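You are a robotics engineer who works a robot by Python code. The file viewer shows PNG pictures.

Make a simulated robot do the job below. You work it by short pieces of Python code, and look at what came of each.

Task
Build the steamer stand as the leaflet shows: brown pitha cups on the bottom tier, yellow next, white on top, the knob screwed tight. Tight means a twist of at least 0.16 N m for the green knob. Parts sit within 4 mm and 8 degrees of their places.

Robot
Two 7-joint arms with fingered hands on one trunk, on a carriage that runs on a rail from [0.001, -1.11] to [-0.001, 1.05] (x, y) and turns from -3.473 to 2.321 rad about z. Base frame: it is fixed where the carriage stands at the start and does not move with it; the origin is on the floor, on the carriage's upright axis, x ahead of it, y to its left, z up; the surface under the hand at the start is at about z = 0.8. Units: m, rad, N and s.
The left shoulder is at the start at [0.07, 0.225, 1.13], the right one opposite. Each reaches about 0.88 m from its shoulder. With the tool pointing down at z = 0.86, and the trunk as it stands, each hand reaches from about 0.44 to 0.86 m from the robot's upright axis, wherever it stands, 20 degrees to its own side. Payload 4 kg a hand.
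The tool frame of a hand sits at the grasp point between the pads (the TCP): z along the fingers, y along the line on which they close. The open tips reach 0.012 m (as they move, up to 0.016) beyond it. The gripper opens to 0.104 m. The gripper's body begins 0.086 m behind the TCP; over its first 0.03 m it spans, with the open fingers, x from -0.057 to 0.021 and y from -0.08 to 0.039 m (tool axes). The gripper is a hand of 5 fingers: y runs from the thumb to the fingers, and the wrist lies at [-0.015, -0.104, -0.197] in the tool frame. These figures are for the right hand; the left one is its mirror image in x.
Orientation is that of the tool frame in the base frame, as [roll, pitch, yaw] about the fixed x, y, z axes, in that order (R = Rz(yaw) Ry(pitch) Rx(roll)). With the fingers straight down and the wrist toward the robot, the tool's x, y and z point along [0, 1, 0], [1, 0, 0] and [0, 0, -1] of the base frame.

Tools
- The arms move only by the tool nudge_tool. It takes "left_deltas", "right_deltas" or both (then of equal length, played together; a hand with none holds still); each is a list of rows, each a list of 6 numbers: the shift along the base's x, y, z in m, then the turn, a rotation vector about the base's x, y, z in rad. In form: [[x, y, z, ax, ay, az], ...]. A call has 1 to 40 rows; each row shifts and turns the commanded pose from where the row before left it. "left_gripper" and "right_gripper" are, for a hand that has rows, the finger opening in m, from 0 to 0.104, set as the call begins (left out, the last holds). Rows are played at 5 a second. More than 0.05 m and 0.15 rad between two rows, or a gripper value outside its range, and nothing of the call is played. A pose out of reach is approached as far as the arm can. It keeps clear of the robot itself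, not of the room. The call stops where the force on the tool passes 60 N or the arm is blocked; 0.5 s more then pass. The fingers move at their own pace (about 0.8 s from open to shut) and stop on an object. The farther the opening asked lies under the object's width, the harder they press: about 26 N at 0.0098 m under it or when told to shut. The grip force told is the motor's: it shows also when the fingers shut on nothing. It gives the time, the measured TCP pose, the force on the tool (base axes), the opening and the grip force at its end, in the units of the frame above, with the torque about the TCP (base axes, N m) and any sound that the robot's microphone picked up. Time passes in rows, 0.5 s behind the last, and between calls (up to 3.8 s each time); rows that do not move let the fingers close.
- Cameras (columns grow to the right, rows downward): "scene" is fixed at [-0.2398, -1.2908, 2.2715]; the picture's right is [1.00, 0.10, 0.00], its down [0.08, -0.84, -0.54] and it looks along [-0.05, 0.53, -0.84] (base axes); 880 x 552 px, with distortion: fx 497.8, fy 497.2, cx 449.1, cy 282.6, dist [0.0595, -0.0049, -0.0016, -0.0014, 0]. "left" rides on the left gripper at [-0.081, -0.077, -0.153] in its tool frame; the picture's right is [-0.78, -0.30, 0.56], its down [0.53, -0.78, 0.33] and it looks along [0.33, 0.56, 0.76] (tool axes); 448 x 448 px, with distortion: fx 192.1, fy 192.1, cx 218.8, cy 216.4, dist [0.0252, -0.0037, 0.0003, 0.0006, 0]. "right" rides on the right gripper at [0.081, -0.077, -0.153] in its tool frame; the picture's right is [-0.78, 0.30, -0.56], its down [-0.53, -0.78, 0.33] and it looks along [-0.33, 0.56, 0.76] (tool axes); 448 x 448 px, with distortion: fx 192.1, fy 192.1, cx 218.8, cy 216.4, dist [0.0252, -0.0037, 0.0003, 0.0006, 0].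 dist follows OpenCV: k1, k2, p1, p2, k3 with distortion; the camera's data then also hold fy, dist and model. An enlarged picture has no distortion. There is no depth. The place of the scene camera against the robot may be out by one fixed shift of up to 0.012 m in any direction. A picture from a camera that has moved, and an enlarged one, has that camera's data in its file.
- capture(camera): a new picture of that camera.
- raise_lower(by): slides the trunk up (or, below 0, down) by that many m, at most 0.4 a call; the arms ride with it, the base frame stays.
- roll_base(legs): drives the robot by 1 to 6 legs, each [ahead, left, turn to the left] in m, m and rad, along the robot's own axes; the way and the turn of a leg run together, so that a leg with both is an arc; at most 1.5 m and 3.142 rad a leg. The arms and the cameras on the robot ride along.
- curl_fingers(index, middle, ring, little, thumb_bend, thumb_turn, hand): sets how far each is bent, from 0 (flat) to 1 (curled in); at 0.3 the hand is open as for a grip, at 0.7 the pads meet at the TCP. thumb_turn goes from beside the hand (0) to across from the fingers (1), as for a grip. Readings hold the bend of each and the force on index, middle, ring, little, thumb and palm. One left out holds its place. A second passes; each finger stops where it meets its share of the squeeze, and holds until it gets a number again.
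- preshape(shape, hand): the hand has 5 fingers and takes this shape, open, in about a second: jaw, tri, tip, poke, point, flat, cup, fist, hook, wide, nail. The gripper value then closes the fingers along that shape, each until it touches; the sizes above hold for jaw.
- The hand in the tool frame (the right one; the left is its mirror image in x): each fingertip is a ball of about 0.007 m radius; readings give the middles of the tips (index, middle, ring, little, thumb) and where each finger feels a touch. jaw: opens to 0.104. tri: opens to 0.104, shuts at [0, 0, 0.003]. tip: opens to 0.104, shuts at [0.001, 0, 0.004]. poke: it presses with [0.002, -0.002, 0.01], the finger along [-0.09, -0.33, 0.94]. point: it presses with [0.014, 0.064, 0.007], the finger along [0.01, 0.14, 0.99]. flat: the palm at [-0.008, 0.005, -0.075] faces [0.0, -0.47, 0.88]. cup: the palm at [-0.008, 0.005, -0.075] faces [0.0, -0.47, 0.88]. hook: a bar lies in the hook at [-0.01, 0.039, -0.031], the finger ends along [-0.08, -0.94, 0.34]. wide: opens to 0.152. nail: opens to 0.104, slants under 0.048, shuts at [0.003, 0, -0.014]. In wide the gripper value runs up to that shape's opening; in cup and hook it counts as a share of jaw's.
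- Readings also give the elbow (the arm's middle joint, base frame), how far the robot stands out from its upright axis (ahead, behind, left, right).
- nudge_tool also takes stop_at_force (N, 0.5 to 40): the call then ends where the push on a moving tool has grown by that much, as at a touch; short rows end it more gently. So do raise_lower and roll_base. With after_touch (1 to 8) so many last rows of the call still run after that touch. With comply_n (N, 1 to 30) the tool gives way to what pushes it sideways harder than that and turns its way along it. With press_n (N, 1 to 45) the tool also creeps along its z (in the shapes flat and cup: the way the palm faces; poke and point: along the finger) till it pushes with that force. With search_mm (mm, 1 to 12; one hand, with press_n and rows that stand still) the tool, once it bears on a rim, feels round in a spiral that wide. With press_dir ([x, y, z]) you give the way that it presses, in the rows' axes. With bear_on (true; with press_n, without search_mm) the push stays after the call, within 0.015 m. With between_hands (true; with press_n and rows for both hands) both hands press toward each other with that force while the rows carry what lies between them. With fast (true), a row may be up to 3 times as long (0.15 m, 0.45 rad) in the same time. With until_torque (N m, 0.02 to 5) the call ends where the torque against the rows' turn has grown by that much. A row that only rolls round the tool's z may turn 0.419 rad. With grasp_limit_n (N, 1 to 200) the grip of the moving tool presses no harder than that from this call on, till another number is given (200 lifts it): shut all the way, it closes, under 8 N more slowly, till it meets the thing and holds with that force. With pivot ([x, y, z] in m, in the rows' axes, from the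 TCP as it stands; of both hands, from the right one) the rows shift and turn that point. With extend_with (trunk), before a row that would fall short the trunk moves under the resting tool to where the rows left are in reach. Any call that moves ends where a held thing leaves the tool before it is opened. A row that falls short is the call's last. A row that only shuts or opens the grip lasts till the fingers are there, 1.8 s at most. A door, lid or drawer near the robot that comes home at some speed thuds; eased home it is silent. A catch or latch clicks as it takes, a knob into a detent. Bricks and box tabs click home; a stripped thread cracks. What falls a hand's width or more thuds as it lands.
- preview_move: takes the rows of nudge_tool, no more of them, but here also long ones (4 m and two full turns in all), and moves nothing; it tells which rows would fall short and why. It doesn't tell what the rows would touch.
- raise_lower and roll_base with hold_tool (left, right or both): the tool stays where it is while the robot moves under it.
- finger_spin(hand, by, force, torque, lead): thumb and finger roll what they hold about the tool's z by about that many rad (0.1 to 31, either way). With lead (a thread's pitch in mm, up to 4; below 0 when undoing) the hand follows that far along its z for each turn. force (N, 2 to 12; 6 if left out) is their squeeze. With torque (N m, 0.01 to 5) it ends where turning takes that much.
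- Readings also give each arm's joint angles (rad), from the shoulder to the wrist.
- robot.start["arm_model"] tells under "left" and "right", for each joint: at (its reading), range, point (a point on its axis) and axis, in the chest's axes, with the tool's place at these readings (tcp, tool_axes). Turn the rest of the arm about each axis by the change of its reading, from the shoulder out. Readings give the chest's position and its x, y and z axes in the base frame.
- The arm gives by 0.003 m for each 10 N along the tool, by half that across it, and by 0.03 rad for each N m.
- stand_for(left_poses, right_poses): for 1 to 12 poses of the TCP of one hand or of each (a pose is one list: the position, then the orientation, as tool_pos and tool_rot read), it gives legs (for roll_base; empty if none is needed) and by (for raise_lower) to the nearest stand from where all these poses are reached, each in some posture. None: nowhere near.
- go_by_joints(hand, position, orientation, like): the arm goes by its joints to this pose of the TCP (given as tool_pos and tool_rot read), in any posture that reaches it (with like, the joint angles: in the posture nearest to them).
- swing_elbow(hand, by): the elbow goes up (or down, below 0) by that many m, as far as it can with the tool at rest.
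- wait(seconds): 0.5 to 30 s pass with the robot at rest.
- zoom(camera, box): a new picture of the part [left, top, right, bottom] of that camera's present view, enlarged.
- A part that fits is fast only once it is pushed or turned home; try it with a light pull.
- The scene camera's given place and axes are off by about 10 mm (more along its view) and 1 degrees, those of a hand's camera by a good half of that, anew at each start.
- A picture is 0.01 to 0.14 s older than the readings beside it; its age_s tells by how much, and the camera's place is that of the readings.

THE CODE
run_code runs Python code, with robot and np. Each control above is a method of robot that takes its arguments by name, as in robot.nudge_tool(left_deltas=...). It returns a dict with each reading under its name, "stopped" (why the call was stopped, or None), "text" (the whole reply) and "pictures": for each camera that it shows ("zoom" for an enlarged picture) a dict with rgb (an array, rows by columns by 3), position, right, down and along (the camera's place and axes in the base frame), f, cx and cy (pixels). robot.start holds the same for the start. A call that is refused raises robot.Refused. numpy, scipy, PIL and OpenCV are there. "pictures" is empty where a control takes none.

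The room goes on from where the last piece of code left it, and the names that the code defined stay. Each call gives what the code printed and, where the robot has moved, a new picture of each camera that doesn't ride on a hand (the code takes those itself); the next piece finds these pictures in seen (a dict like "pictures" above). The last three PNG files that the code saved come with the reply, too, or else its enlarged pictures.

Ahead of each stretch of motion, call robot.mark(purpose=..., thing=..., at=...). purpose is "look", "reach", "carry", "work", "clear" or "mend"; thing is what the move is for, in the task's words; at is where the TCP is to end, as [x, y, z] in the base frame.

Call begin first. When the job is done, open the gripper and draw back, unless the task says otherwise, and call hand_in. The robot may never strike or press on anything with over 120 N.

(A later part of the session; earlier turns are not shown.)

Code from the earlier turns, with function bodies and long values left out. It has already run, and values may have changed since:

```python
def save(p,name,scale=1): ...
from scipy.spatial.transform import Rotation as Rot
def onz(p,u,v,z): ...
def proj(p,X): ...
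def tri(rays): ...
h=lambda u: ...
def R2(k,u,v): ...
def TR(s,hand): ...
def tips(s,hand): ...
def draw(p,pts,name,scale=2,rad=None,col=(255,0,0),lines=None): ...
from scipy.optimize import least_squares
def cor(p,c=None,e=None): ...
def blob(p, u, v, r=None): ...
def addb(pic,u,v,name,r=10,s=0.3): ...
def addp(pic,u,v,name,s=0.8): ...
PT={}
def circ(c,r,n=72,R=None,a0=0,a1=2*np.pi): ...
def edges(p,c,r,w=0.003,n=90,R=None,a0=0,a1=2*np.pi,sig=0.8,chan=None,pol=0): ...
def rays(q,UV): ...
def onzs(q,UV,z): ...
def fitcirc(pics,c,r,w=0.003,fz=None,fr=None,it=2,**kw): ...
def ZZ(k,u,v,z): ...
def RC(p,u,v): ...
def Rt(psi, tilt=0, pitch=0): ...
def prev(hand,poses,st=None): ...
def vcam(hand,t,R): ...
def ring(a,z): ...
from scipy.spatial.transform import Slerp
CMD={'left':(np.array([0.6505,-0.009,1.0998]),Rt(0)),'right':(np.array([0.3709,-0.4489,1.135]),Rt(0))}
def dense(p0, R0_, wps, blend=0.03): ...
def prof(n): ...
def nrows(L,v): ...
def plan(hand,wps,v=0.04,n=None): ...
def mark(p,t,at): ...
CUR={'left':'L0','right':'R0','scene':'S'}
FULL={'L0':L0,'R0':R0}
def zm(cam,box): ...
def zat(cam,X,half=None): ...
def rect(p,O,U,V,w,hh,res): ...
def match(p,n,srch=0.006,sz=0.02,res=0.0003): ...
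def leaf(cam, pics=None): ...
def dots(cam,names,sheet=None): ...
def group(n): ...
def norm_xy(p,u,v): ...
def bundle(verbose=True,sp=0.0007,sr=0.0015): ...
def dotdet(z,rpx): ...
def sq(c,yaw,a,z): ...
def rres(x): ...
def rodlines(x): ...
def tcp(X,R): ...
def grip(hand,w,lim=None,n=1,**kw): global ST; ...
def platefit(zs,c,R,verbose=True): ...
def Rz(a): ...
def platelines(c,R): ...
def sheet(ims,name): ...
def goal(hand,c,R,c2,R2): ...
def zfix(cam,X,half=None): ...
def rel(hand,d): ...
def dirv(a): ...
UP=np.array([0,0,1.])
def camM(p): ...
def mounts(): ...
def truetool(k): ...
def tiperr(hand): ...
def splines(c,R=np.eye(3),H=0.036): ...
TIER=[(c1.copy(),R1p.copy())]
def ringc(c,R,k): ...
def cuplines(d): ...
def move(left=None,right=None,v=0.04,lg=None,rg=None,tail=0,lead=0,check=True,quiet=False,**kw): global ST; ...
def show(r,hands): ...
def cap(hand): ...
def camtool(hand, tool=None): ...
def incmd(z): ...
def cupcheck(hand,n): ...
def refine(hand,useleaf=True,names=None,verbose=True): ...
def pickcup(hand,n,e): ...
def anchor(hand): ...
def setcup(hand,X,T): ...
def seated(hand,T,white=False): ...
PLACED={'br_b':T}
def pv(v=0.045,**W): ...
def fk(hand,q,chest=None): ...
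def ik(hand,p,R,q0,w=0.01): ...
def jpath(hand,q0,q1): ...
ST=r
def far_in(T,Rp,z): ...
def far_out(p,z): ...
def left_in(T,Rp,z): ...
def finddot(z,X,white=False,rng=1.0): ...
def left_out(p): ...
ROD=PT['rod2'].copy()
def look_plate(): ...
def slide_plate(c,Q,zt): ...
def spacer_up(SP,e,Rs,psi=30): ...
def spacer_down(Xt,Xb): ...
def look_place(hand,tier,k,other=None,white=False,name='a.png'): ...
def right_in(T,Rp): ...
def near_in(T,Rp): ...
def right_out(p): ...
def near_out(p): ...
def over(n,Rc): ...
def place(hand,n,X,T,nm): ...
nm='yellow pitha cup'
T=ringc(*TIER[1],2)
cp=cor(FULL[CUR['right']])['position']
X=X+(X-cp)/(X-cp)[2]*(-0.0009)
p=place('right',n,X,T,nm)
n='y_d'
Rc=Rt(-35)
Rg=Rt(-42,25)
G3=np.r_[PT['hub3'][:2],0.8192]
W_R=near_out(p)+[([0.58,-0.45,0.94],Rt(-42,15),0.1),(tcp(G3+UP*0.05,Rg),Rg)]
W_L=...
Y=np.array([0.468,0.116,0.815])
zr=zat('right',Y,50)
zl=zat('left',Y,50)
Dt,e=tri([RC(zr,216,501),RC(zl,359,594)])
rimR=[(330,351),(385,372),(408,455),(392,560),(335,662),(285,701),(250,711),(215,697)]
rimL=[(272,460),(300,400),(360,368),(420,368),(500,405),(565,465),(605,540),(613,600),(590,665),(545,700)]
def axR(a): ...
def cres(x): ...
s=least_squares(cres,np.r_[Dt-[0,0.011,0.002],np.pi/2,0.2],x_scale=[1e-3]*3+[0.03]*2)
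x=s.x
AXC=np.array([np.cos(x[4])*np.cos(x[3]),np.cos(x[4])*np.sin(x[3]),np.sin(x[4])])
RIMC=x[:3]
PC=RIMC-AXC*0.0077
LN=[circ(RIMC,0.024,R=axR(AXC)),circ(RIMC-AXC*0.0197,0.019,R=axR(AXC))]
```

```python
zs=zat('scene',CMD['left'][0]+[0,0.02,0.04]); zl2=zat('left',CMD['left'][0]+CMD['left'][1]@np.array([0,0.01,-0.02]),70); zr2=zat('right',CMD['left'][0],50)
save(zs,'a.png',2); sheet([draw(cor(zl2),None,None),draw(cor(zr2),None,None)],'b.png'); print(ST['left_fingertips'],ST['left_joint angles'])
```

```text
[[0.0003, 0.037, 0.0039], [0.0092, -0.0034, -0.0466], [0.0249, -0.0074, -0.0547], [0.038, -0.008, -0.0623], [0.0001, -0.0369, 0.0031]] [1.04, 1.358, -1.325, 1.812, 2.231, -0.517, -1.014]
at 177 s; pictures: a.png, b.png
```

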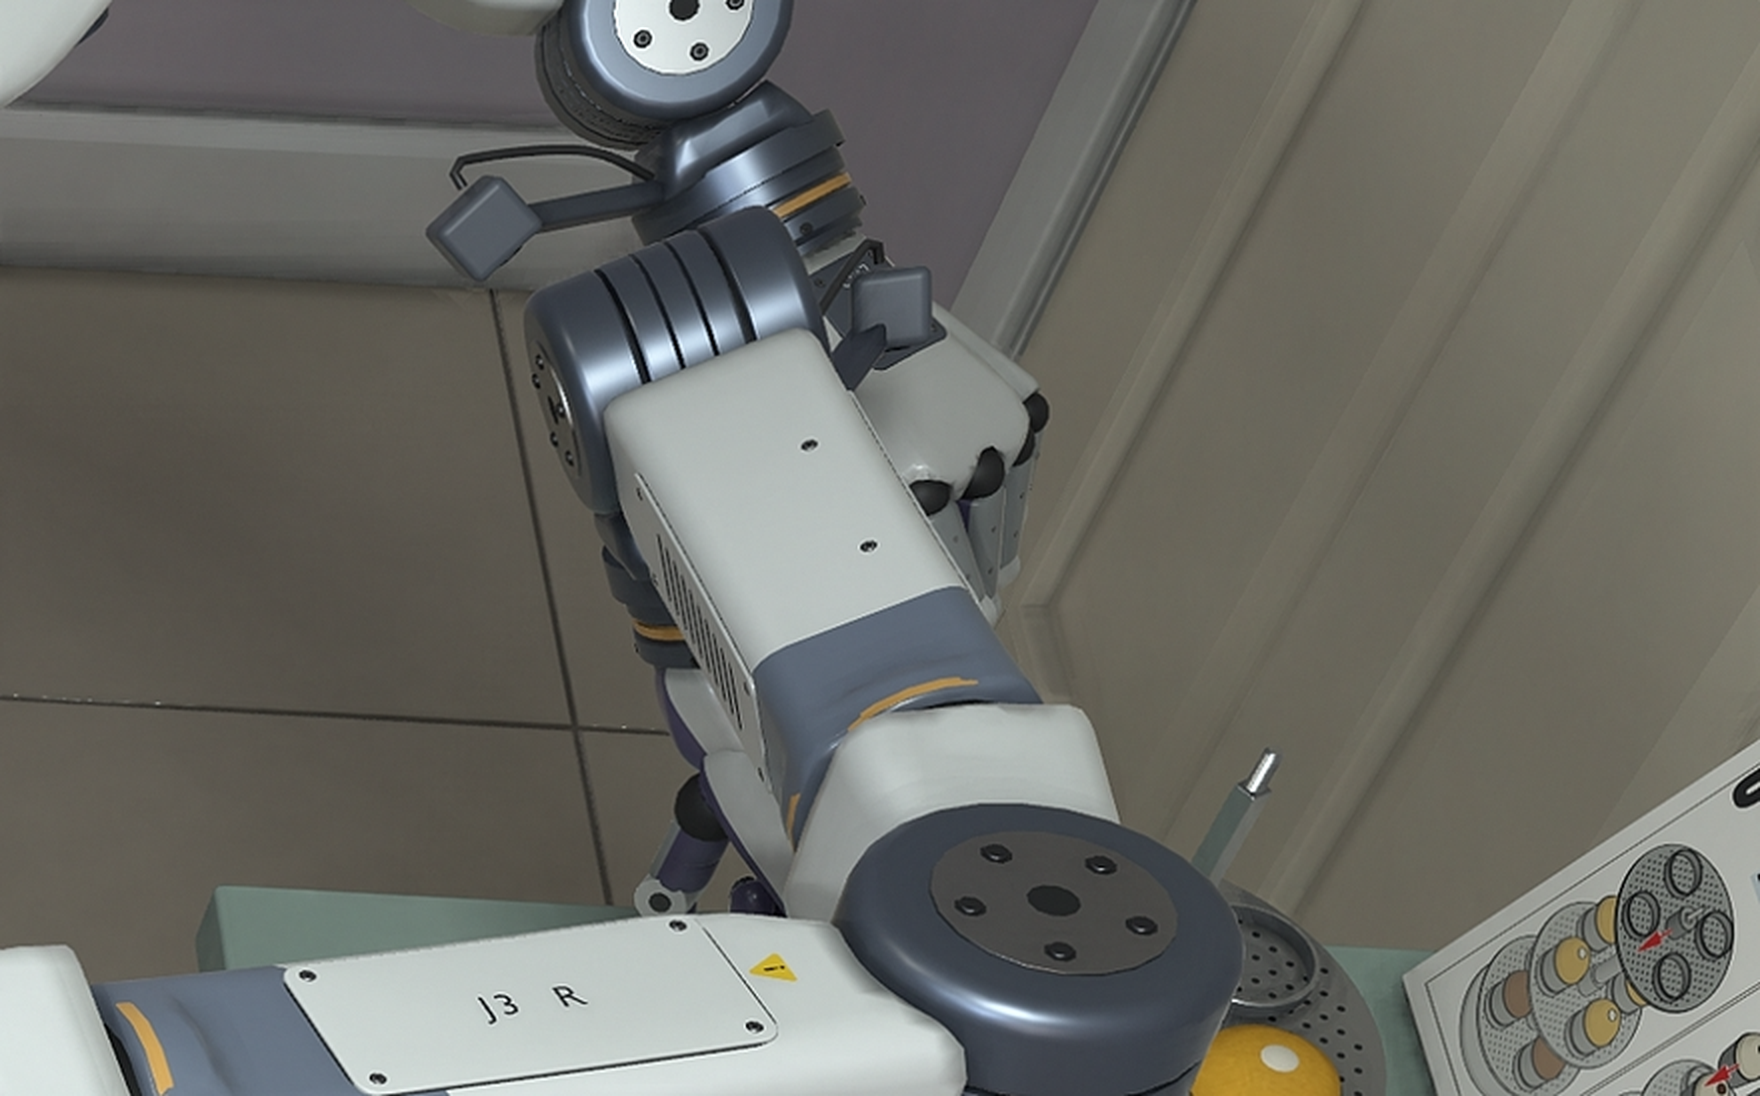

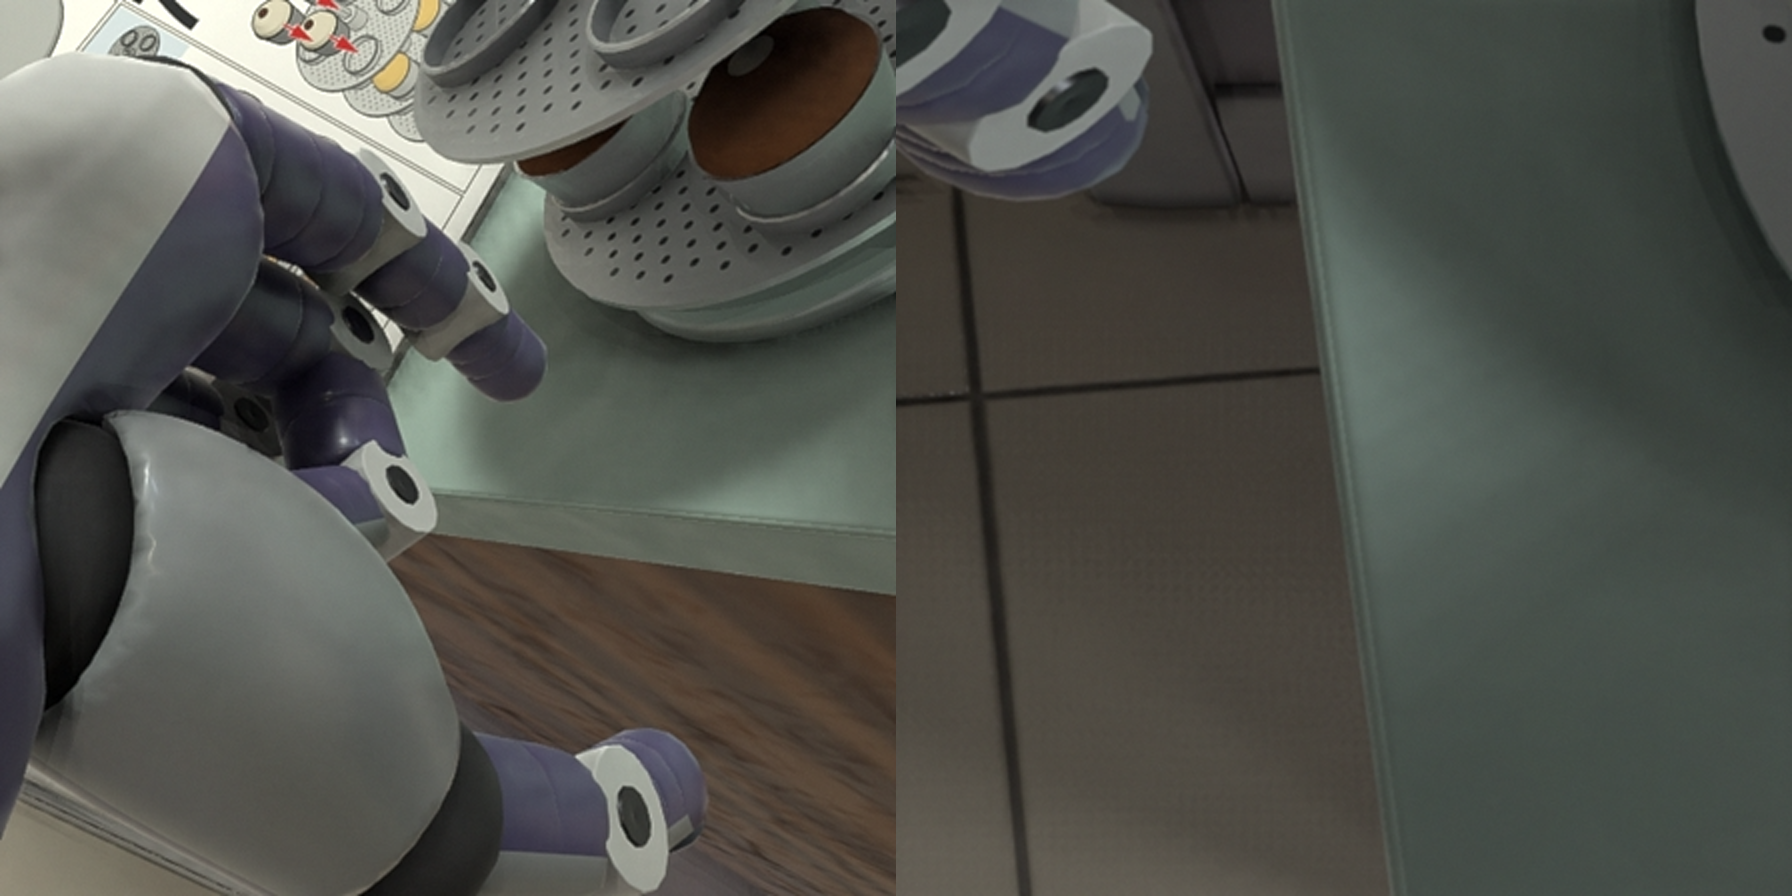

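```python
zq=zat('scene',ROD); tL,RL_=truetool(CUR['left']); tt=lambda X:RL_.T@(X-tL)
for nm_,rs in {'DIP':[RC(zl2,482,273),RC(zr2,172,100),RC(zq,556,498)],'PIP':[RC(zl2,392,188),RC(zq,558,431)],'midDIP':[RC(zl2,400,484),RC(zq,484,395)]}.items():
    X_,e=tri(rs); print(nm_,tt(X_),np.round(e,4))
def onplane(r,x):
    o,d=r; o=tt(o); d=RL_.T@d; return o+d*(x-o[0])/d[0]
for nm_,uv,x in [('iMCP',(925,497),-0.013),('mMCP',(980,473),0.007),('rMCP',(1012,440),0.026),('lMCP',(1026,410),0.044)]: print(nm_,onplane(RC(zs,*uv),x))
print('midPIP',onplane(RC(zl2,358,324),-0.001),'thumbIP',onplane(RC(zl2,634,817),-0.009))
```

```text
DIP [-0.008   0.0426 -0.0098] [0.0001 0.0002 0.0002]
PIP [-0.0116  0.0439 -0.0353] [0.0001 0.0001]
midDIP [ 0.0031  0.0034 -0.0303] [0. 0.]
iMCP [-0.013   0.0334 -0.0803]
mMCP [ 0.007   0.0375 -0.0816]
rMCP [ 0.026   0.0337 -0.0842]
lMCP [ 0.044   0.0242 -0.0849]
midPIP [-0.001   0.0253 -0.0364] thumbIP [-0.009  -0.0456 -0.0188]
at 177 s; pictures: 713_zoom.png
```

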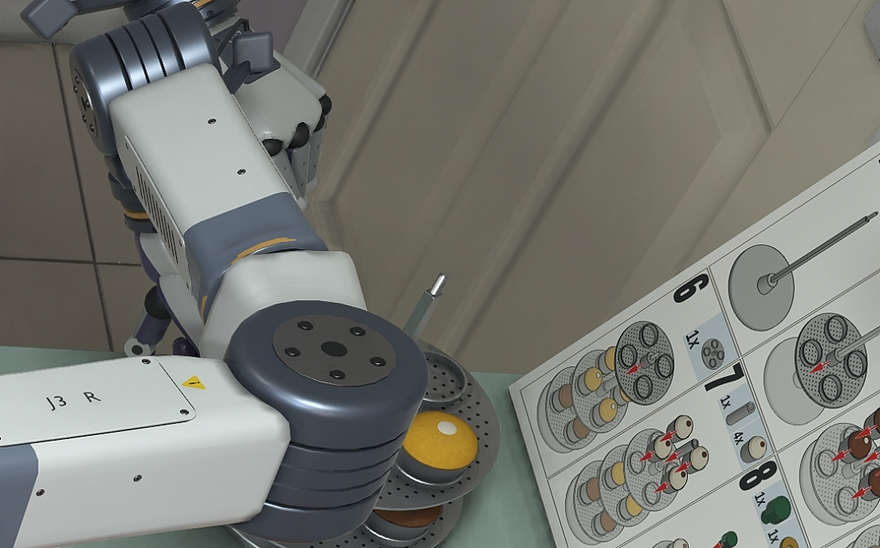

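```python
def handpts(w=0.06,side='left'):
    k=(w-0.06)/2
    ch=[([(0,0.037+k,0.004),(-0.001,0.0426+0.85*k,-0.010),(-0.004,0.044+0.55*k,-0.035),(-0.013,0.030,-0.077)],[0.0075,0.008,0.009,0.011]),
        ([(0.007,0.033,-0.078),(0.007,0.0253,-0.036),(0.010,0.0034,-0.030),(0.009,-0.003,-0.046)],[0.011,0.009,0.008,0.007]),
        ([(0.026,0.029,-0.081),(0.026,0.021,-0.041),(0.026,0,-0.038)],[0.011,0.009,0.008]),
        ([(0.046,0.021,-0.082),(0.043,0.012,-0.050),(0.04,-0.004,-0.048)],[0.011,0.009,0.008]),
        ([(0,-0.037-k,0.003),(0,-0.0456-0.8*k,-0.019),(0,-0.047-0.4*k,-0.055),(0,-0.04,-0.095)],[0.0075,0.0095,0.011,0.02]),
        ([(0.04,0.01,-0.095),(0.035,-0.04,-0.12)],[0.018,0.02]),([(-0.081,-0.077,-0.153),(-0.02,-0.085,-0.175)],[0.025,0.015]),([(0.015,-0.06,-0.14),(0.015,-0.104,-0.197)],[0.04,0.055])]
    P=[];Rr=[];ID=[]
    for j,(p_,r_) in enumerate(ch):
        for i in range(len(p_)-1):
            for u in np.linspace(0,1,6): P.append(np.array(p_[i])*(1-u)+np.array(p_[i+1])*u); Rr.append(r_[i]*(1-u)+r_[i+1]*u); ID.append(j)
    P=np.array(P)
    if side=='right': P[:,0]*=-1
    return P,np.array(Rr),np.array(ID)
def dcyl(P,c,r,z0,z1):
    a=np.linalg.norm(P[:,:2]-c[:2],axis=1)-r; b=np.maximum(z0-P[:,2],P[:,2]-z1)
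    return np.where((a>0)|(b>0),np.hypot(np.maximum(a,0),np.maximum(b,0)),np.maximum(a,b))
def standclear(P,Rr):
    c=TIER[0][0]; d=[dcyl(P,c,0.0735,0.8,0.807),dcyl(P,c,0.009,0.8,0.93),dcyl(P,c,0.0055,0.8,0.992)]
    d+=[dcyl(P,t[0],0.082,t[0][2]-0.002,t[0][2]) for t in TIER]+[dcyl(P,T_,0.024,T_[2],T_[2]+0.028) for T_ in PLACED.values()]
    return (np.min(d,0)-Rr)
az=np.degrees(np.arctan2(AXC[1],AXC[0])); HP,HR,HI=handpts(0.055)
for L in(0,15,25,35,45):
  for P_ in(10,15,20):
    R_=Rot.from_rotvec(-AXC*np.radians(P_)).as_matrix()@Rt(az-90,-L); t=tcp(PC,R_); W=t+HP@R_.T
    sc=standclear(W,HR); A=(W-PC)@axR(AXC); rad=np.hypot(A[:,0],A[:,1]); cupd=np.minimum(np.hypot(rad-0.024,A[:,2]-0.0077),np.linalg.norm(A-[0,0,-0.009],axis=1)-0.0285)-HR
    D=Rot.align_vectors([UP],[AXC])[0].as_matrix(); Rq=D@R_; yaw=np.degrees(np.arctan2(Rq[1,1],Rq[0,1])); Rq=Rz(-48-yaw)@Rq
    Tn=ringc(*TIER[1],2); W2=tcp(Tn+UP*0.012,Rq)+HP@Rq.T
    print(L,P_,'stand %.1f (%d) table %.1f cup %.1f | place: stand %.1f zmin %.3f'%(sc.min()*1e3,HI[sc.argmin()],((W[:,2]-HR).min()-0.7995)*1e3,cupd[(HI>0)&(HI<4)].min()*1e3,standclear(W2,HR).min()*1e3,(W2[:,2]-HR).min()))
```

```text
0 10 stand 3.4 (0) table 8.2 cup 3.9 | place: stand 4.4 zmin 0.822
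0 15 stand 5.3 (0) table 5.4 cup 3.9 | place: stand 4.4 zmin 0.822
0 20 stand 7.7 (0) table 2.6 cup 3.9 | place: stand 4.4 zmin 0.822
15 10 stand -0.1 (0) table 8.2 cup 5.5 | place: stand 4.3 zmin 0.867
15 15 stand 2.0 (0) table 5.4 cup 5.5 | place: stand 4.3 zmin 0.867
15 20 stand 4.9 (0) table 2.6 cup 5.5 | place: stand 4.3 zmin 0.867
25 10 stand -4.0 (0) table 8.2 cup 6.4 | place: stand 4.2 zmin 0.879
25 15 stand -0.2 (0) table 5.4 cup 6.4 | place: stand 4.2 zmin 0.879
25 20 stand 1.5 (0) table 2.6 cup 6.4 | place: stand 4.2 zmin 0.879
35 10 stand -5.9 (0) table 8.1 cup 7.0 | place: stand 4.1 zmin 0.879
35 15 stand -3.8 (0) table 5.3 cup 7.0 | place: stand 4.1 zmin 0.879
35 20 stand -0.2 (0) table 2.6 cup 7.0 | place: stand 4.1 zmin 0.879
45 10 stand -7.3 (0) table 8.1 cup 7.4 | place: stand 4.1 zmin 0.879
45 15 stand -5.4 (0) table 5.3 cup 7.4 | place: stand 4.1 zmin 0.879
45 20 stand -2.9 (0) table 2.5 cup 7.4 | place: stand 4.1 zmin 0.879
at 177 s; pictures: none, as the robot has not moved
```

```python
def mendposes(L,P_,psi):
    R_=Rot.from_rotvec(-AXC*np.radians(P_)).as_matrix()@Rt(az-90,-L)
    D=Rot.align_vectors([UP],[AXC])[0].as_matrix(); Rq=D@R_; yaw=np.degrees(np.arctan2(Rq[1,1],Rq[0,1])); return R_,Rz(psi-yaw)@Rq
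Tn=ringc(*TIER[1],2); qL=np.array(ST['left_joint angles'])
for L,P_,psi in [(10,18,-48),(10,18,-65),(10,18,-80),(15,19,-60)]:
    Rm,Rq=mendposes(L,P_,psi); q=np.array([1.3,0.8,-1.4,2.0,1.0,-0.9,0.6]); out=[]
    f,Ln=dense(tcp(PC,Rm),Rm,[(tcp(PC+[-0.03,0,0.07],Rm),Rm),(tcp(Tn+[-0.04,-0.02,0.04],Rq),Rq),(tcp(Tn+UP*0.012,Rq),Rq)])
    for t_ in np.linspace(0,Ln,9):
        q,er=ik('left',*f(t_),q); out.append((q.round(2),round(er,3)))
    W2=tcp(Tn+UP*0.012,Rq)+HP@Rq.T
    print(L,P_,psi,'place clear',standclear(W2,HR).min().round(4),(W2[:,2]-HR).min().round(3),'elbow',fk('left',q)[2][3]); print(out[0],out[4],out[-1])
```

```text
10 18 -48 place clear 0.0043 0.852 elbow [0.36   0.3735 1.0354]
(array([ 0.86,  1.17, -1.34,  2.23,  0.54, -0.54,  0.88]), np.float64(0.0)) (array([ 1.13,  0.85, -1.41,  2.46,  0.33, -1.39,  0.73]), np.float64(0.0)) (array([ 1.26,  0.51, -1.77,  2.15, -0.07, -1.68,  0.45]), np.float64(0.0))
10 18 -65 place clear 0.0043 0.852 elbow [0.3134 0.4358 1.0237]
(array([ 0.86,  1.17, -1.34,  2.23,  0.54, -0.54,  0.88]), np.float64(0.0)) (array([ 1.08,  0.96, -1.39,  2.47,  0.31, -1.17,  0.64]), np.float64(0.0)) (array([ 1.16,  0.73, -1.68,  2.24, -0.17, -1.29,  0.27]), np.float64(0.0))
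10 18 -80 place clear 0.0043 0.852 elbow [0.2701 0.4789 1.0273]
(array([ 0.86,  1.17, -1.34,  2.23,  0.54, -0.54,  0.88]), np.float64(0.0)) (array([ 1.05,  1.05, -1.38,  2.46,  0.31, -0.95,  0.55]), np.float64(0.0)) (array([ 1.09,  0.9 , -1.58,  2.25, -0.14, -0.87,  0.12]), np.float64(0.0))
15 19 -60 place clear 0.0043 0.867 elbow [0.3266 0.4237 1.0313]
(array([ 0.87,  1.19, -1.36,  2.18,  0.68, -0.41,  0.79]), np.float64(0.0)) (array([ 1.1 ,  0.97, -1.37,  2.45,  0.41, -1.13,  0.66]), np.float64(0.0)) (array([ 1.2 ,  0.68, -1.67,  2.23, -0.04, -1.37,  0.33]), np.float64(0.0))
at 177 s; pictures: none, as the robot has not moved
```

```python
Rm,Rq=mendposes(10,18,-56); tm=tcp(PC,Rm); back=-Rm[:,2]; pre=tm+back*0.045+dirv(180)*0.006
def pathclear(hand,wps,w=0.06):
    P_,R_,I_=handpts(w,hand); f,Ln=dense(*CMD[hand],wps); o=[]
    for t_ in np.linspace(0,Ln,80):
        a,Q_=f(t_); W=a+P_@Q_.T; o.append((standclear(W,R_).min(),(W[:,2]-R_).min()))
    o=np.array(o); print(hand,'path: stand %.1f mm at %d, lowest %.4f'%(o[:,0].min()*1e3,o[:,0].argmin(),o[:,1].min())); return o
Rg=Rt(-42,25); p=CMD['right'][0].copy()
W_R=[(p+[-0.005,-0.08,0.04],Rt(-38),0.04),([0.58,-0.45,0.94],Rt(-42,15),0.1),(tcp(G3+UP*0.05,Rg),Rg)]
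W_L=[([0.49,0.27,0.895],Rt(-42,0,14),0.03),(pre+back*0.02+[-0.01,0.02,0],Rm,0.02),(pre,Rm)]
pathclear('right',W_R); pathclear('left',W_L); pathclear('left',W_L+[(tm,Rm)],0.056)
print(pv(left=W_L+[(tm,Rm)],right=W_R))
mark('clear','yellow pitha cup',W_R[-1][0])
r=move(right=W_R,rg=0.035,v=0.045)
mark('mend','fallen yellow pitha cup',tm)
r=move(left=W_L,lg=0.056,v=0.035); print(r['left_joint angles'],r['left_fingertips'])
cap('left'); e=refine('left'); zl=zat('left',PC,45); zs=zat('scene',PC)
LN=[circ(RIMC,0.024,R=axR(AXC)),circ(RIMC-AXC*0.0197,0.019,R=axR(AXC))]
sheet([draw(cor(zl),None,None,lines=LN),draw(cor(FULL[CUR['left']]),None,None),draw(cor(zs),None,None,lines=LN)[100:996,430:1326]],'a.png')
```

```text
right path: stand 8.9 mm at 0, lowest 0.8612
left path: stand 15.3 mm at 79, lowest 0.8414
left path: stand 5.2 mm at 79, lowest 0.8031
(21, ['every row is in reach'])
right [ 0.6245 -0.6568  0.8714] err [-1.  0. -1.] F [0.1, -0.1, 0.0] T [0.01, -0.02, 0.0] open 0.0367 grip 0.1 [0.1, 0.1, 0.1, 0.0, 0.0, 0.0] elbow [0.1927, -0.5428, 1.1223]
left [0.4458 0.1529 0.8657] err [-1.6  0.4 -0.6] F [-0.5, 0.3, -0.1] T [-0.02, 0.02, -0.01] open 0.055 grip 0.1 [0.0, 0.1, 0.0, 0.1, 0.0, 0.0] elbow [0.1698, 0.5442, 1.073]
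[0.997, 1.278, -1.384, 2.334, 0.654, -0.553, 0.862] [[0.0002, 0.0349, 0.004], [0.0092, -0.0034, -0.0466], [0.0249, -0.0074, -0.0547], [0.038, -0.008, -0.0623], [-0.0004, -0.0351, 0.0023]]
L19 26 ['w_b', 'y_c', 'y_d'] true-cmd [-2.2 -0.2 -0.1] [ 0.    -0.002  0.   ]
at 184 s; pictures: scene, a.png
```

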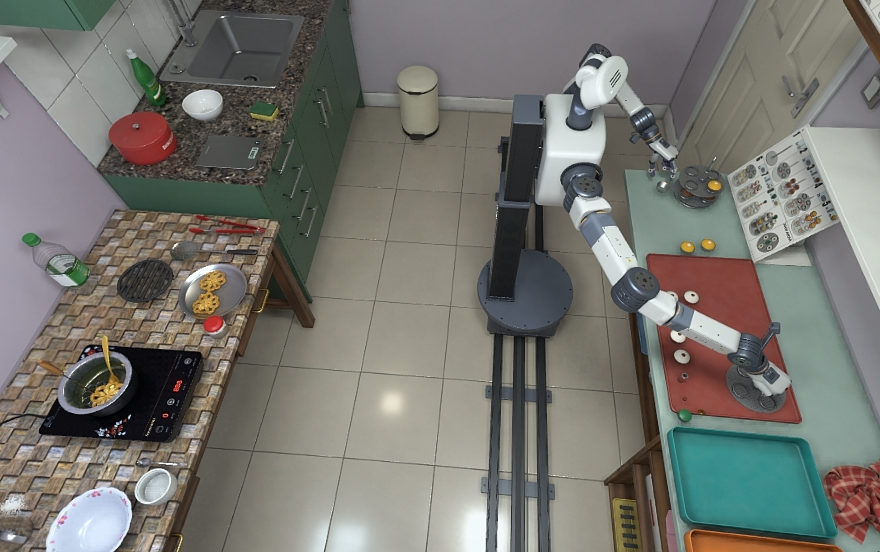

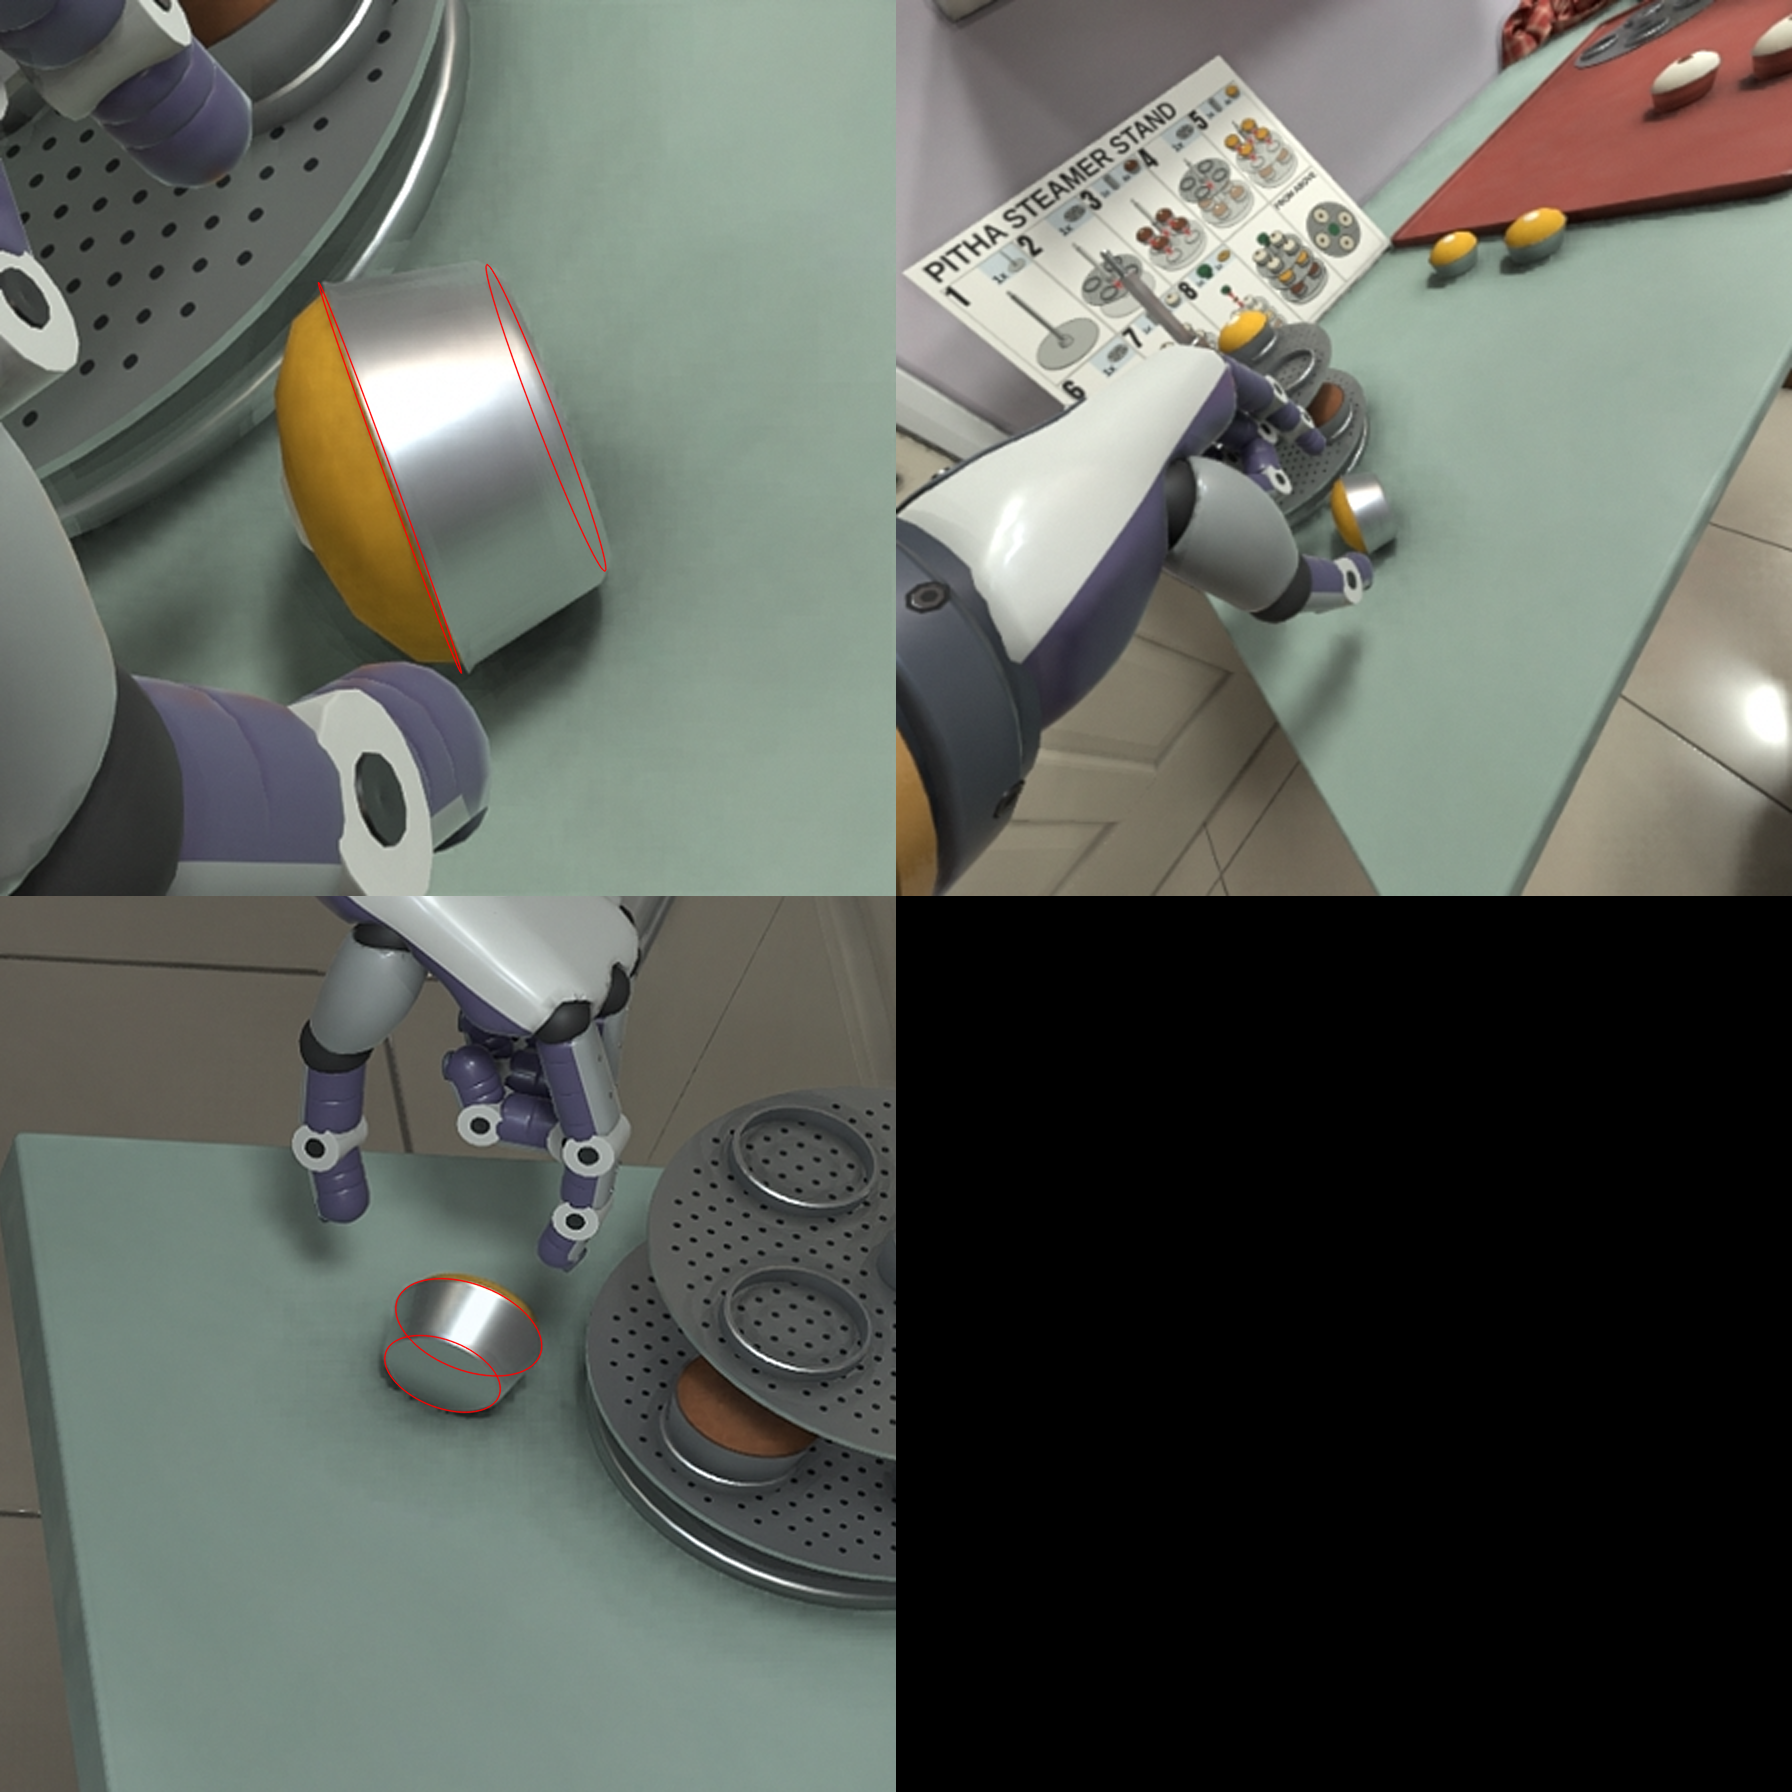

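```python
anchor('left')
r=move(left=[(tm+back*0.018,Rm,0.01),(tm,Rm)],v=0.006,stop_at_force=2.5)
assert not r['stopped']
r=grip('left',0.0,8)
cap('left'); e=refine('left'); zl=zat('left',PC,45); zs=zat('scene',PC)
sheet([draw(cor(zl),None,None,lines=LN),draw(cor(zs),None,None,lines=LN)[100:996,430:1326]],'a.png')
```

```text
left [0.4615 0.1405 0.8242] err [0.9 1.4 0.3] F [0.5, -0.2, -0.6] T [-0.02, 0.0, 0.0] open 0.055 grip 0.0 [0.0, 0.1, 0.1, 0.1, 0.1, 0.0] elbow [0.1881, 0.5282, 1.0422]
left [0.4611 0.139  0.8245] err [ 0.5 -0.1  0.6] F [1.0, 0.2, 0.0] T [-0.01, 0.0, -0.02] open 0.0398 grip 7.8 [7.2, 0.0, 0.0, 0.1, 7.4, 0.0] elbow [0.1877, 0.5292, 1.0405]
[-0.0003, 0.0255, 0.0038] [0.0002, -0.0298, 0.0036]
L20 25 ['y_c', 'y_d'] true-cmd [0.5 0.1 0. ] [ 0.001 -0.002  0.   ]
at 188 s; pictures: scene, a.png
```

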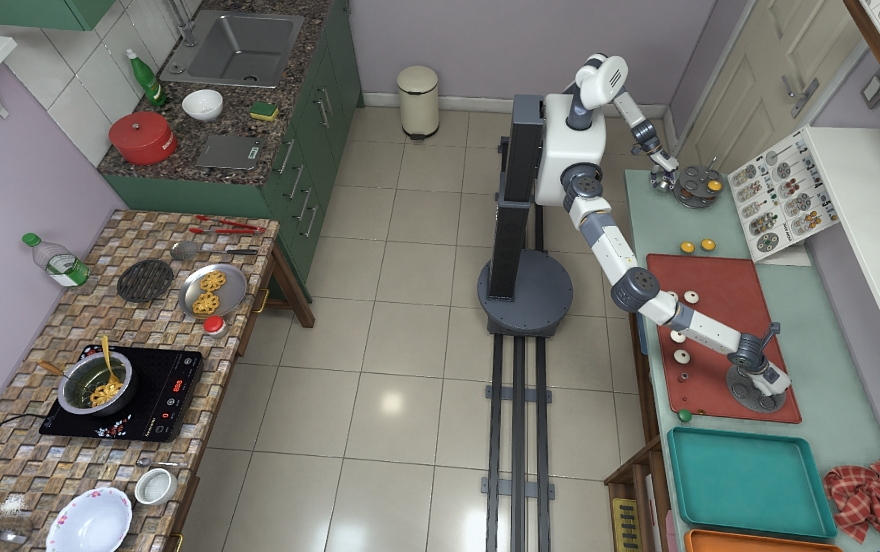

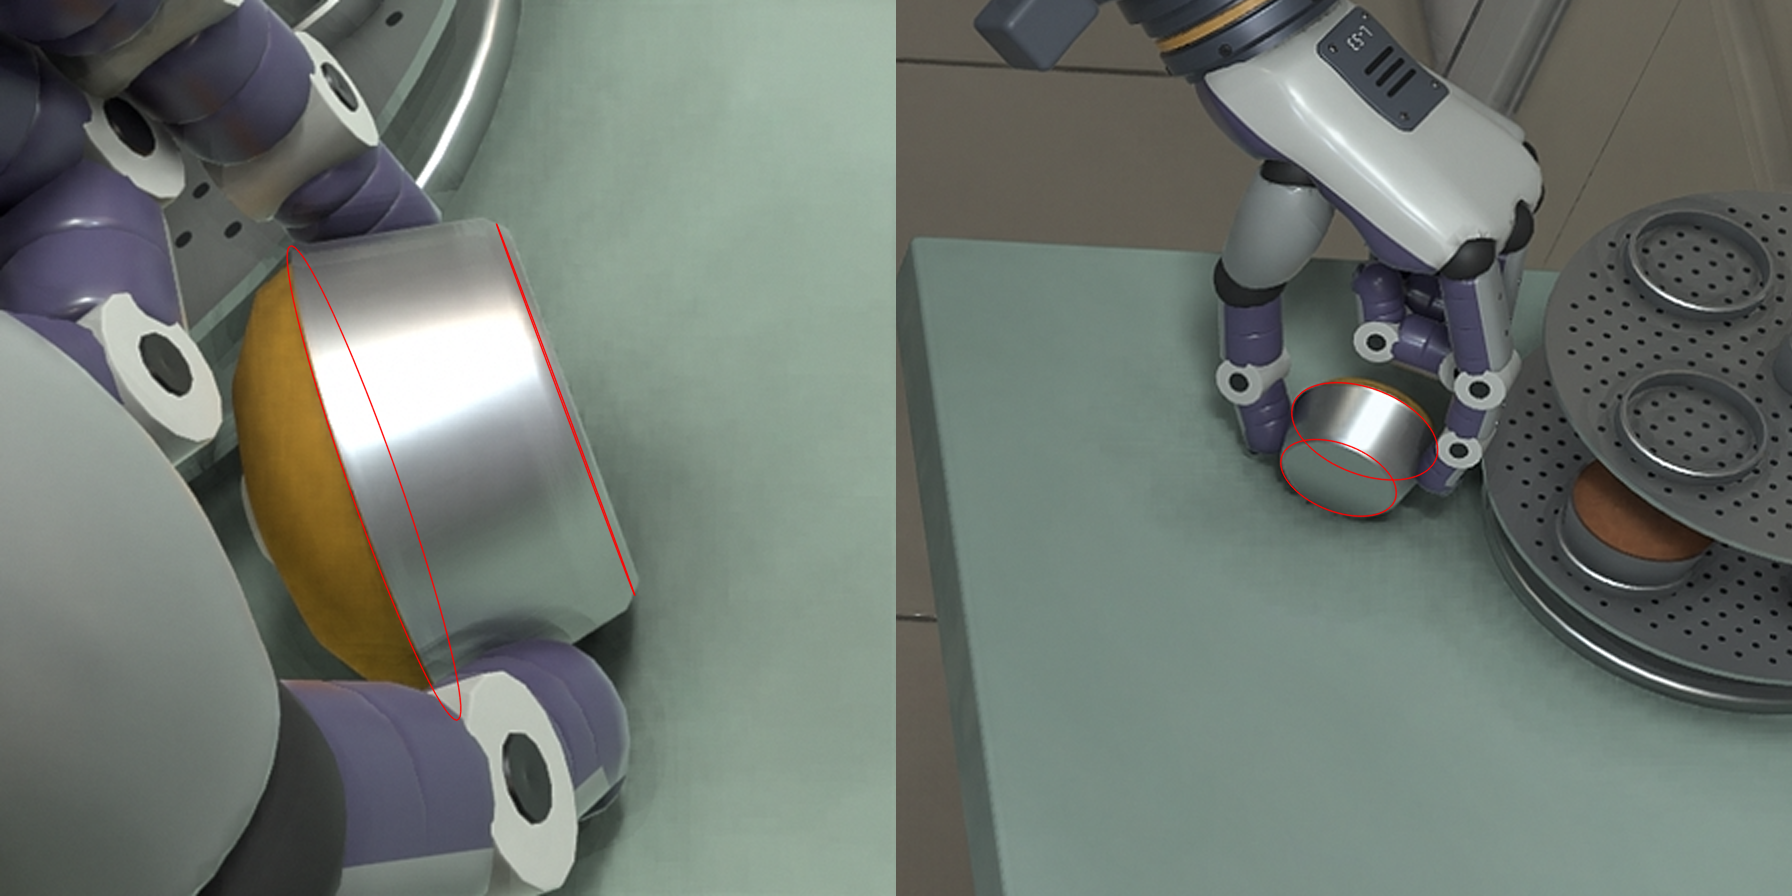

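```python
tL,RL_=truetool(CUR['left']); CUPT=(RL_.T@(RIMC-tL),RL_.T@AXC); anchor('left')
tq=Tn+UP*(0.0197+0.014)-Rq@CUPT[0]
W_L=[(tm+back*0.05+dirv(180)*0.012,Rm,0.025),(tcp([0.47,0.09,0.925],Rq),Slerp([0,1],Rot.from_matrix([Rm,Rq]))(0.8).as_matrix(),0.03),(tq+dirv(214)*0.008+UP*0.012,Rq,0.012),(tq,Rq)]
pathclear('left',W_L,0.042)
f,Ln=dense(*CMD['left'],W_L); print('cup clear',min(standclear(np.vstack([circ(a+Q_@CUPT[0],0.024,24,axR(Q_@CUPT[1]+1e-6)),circ(a+Q_@(CUPT[0]-0.0197*CUPT[1]),0.019,24,axR(Q_@CUPT[1]+1e-6))]),0).min() for a,Q_ in map(f,np.linspace(0,Ln,80))))
mark('mend','fallen yellow pitha cup',tq-UP*0.014)
r=move(left=W_L,v=0.03); print(r['left_joint angles'])
cap('left'); e=refine('left'); tL,RL_=truetool(CUR['left']); rim=tL+RL_@CUPT[0]; ax=RL_@CUPT[1]; print(rim-Tn,ax)
zp=zat('left',TIER[1][0],70); zl=zat('left',rim-UP*0.012); zs=zat('scene',rim)
c,Q=platefit([zp,zs],*TIER[1]); Tn=ringc(c,Q,2)
LN=[circ(rim,0.024,R=axR(ax+1e-6)),circ(rim-ax*0.0197,0.019,R=axR(ax+1e-6)),circ(Tn+UP*0.0055,0.0207)]
sheet([draw(cor(zl),None,None,lines=LN),draw(cor(zl),None,None),draw(cor(zs),None,None,lines=LN)[100:996,430:1326],draw(cor(zp),None,None,lines=LN)],'a.png')
```

```text
left path: stand 8.0 mm at 0, lowest 0.8052
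cup clear 0.013962000316638523
left [0.5374 0.098  0.9026] err [-0.4  1.1 -0.4] F [0.3, 0.1, -0.8] T [-0.01, -0.02, 0.02] open 0.0398 grip 8.2 [7.4, 0.0, 0.1, 0.0, 7.3, 0.0] elbow [0.3473, 0.4029, 1.0441]
[1.274, 0.614, -1.744, 2.229, -0.072, -1.522, 0.37]
L21 18 ['y_c'] true-cmd [-1.1 -0.4 -1.3] [-0.001  0.005 -0.002]
[-0.001  -0.0004  0.0324] [0.0071 0.0021 1.    ]
plate [0.5822 0.1261 0.8773] normal [ 0.0014 -0.0034  1.    ] yaw 33.74 n [0, 107] med px 0.04
at 192 s; pictures: scene, a.png
```

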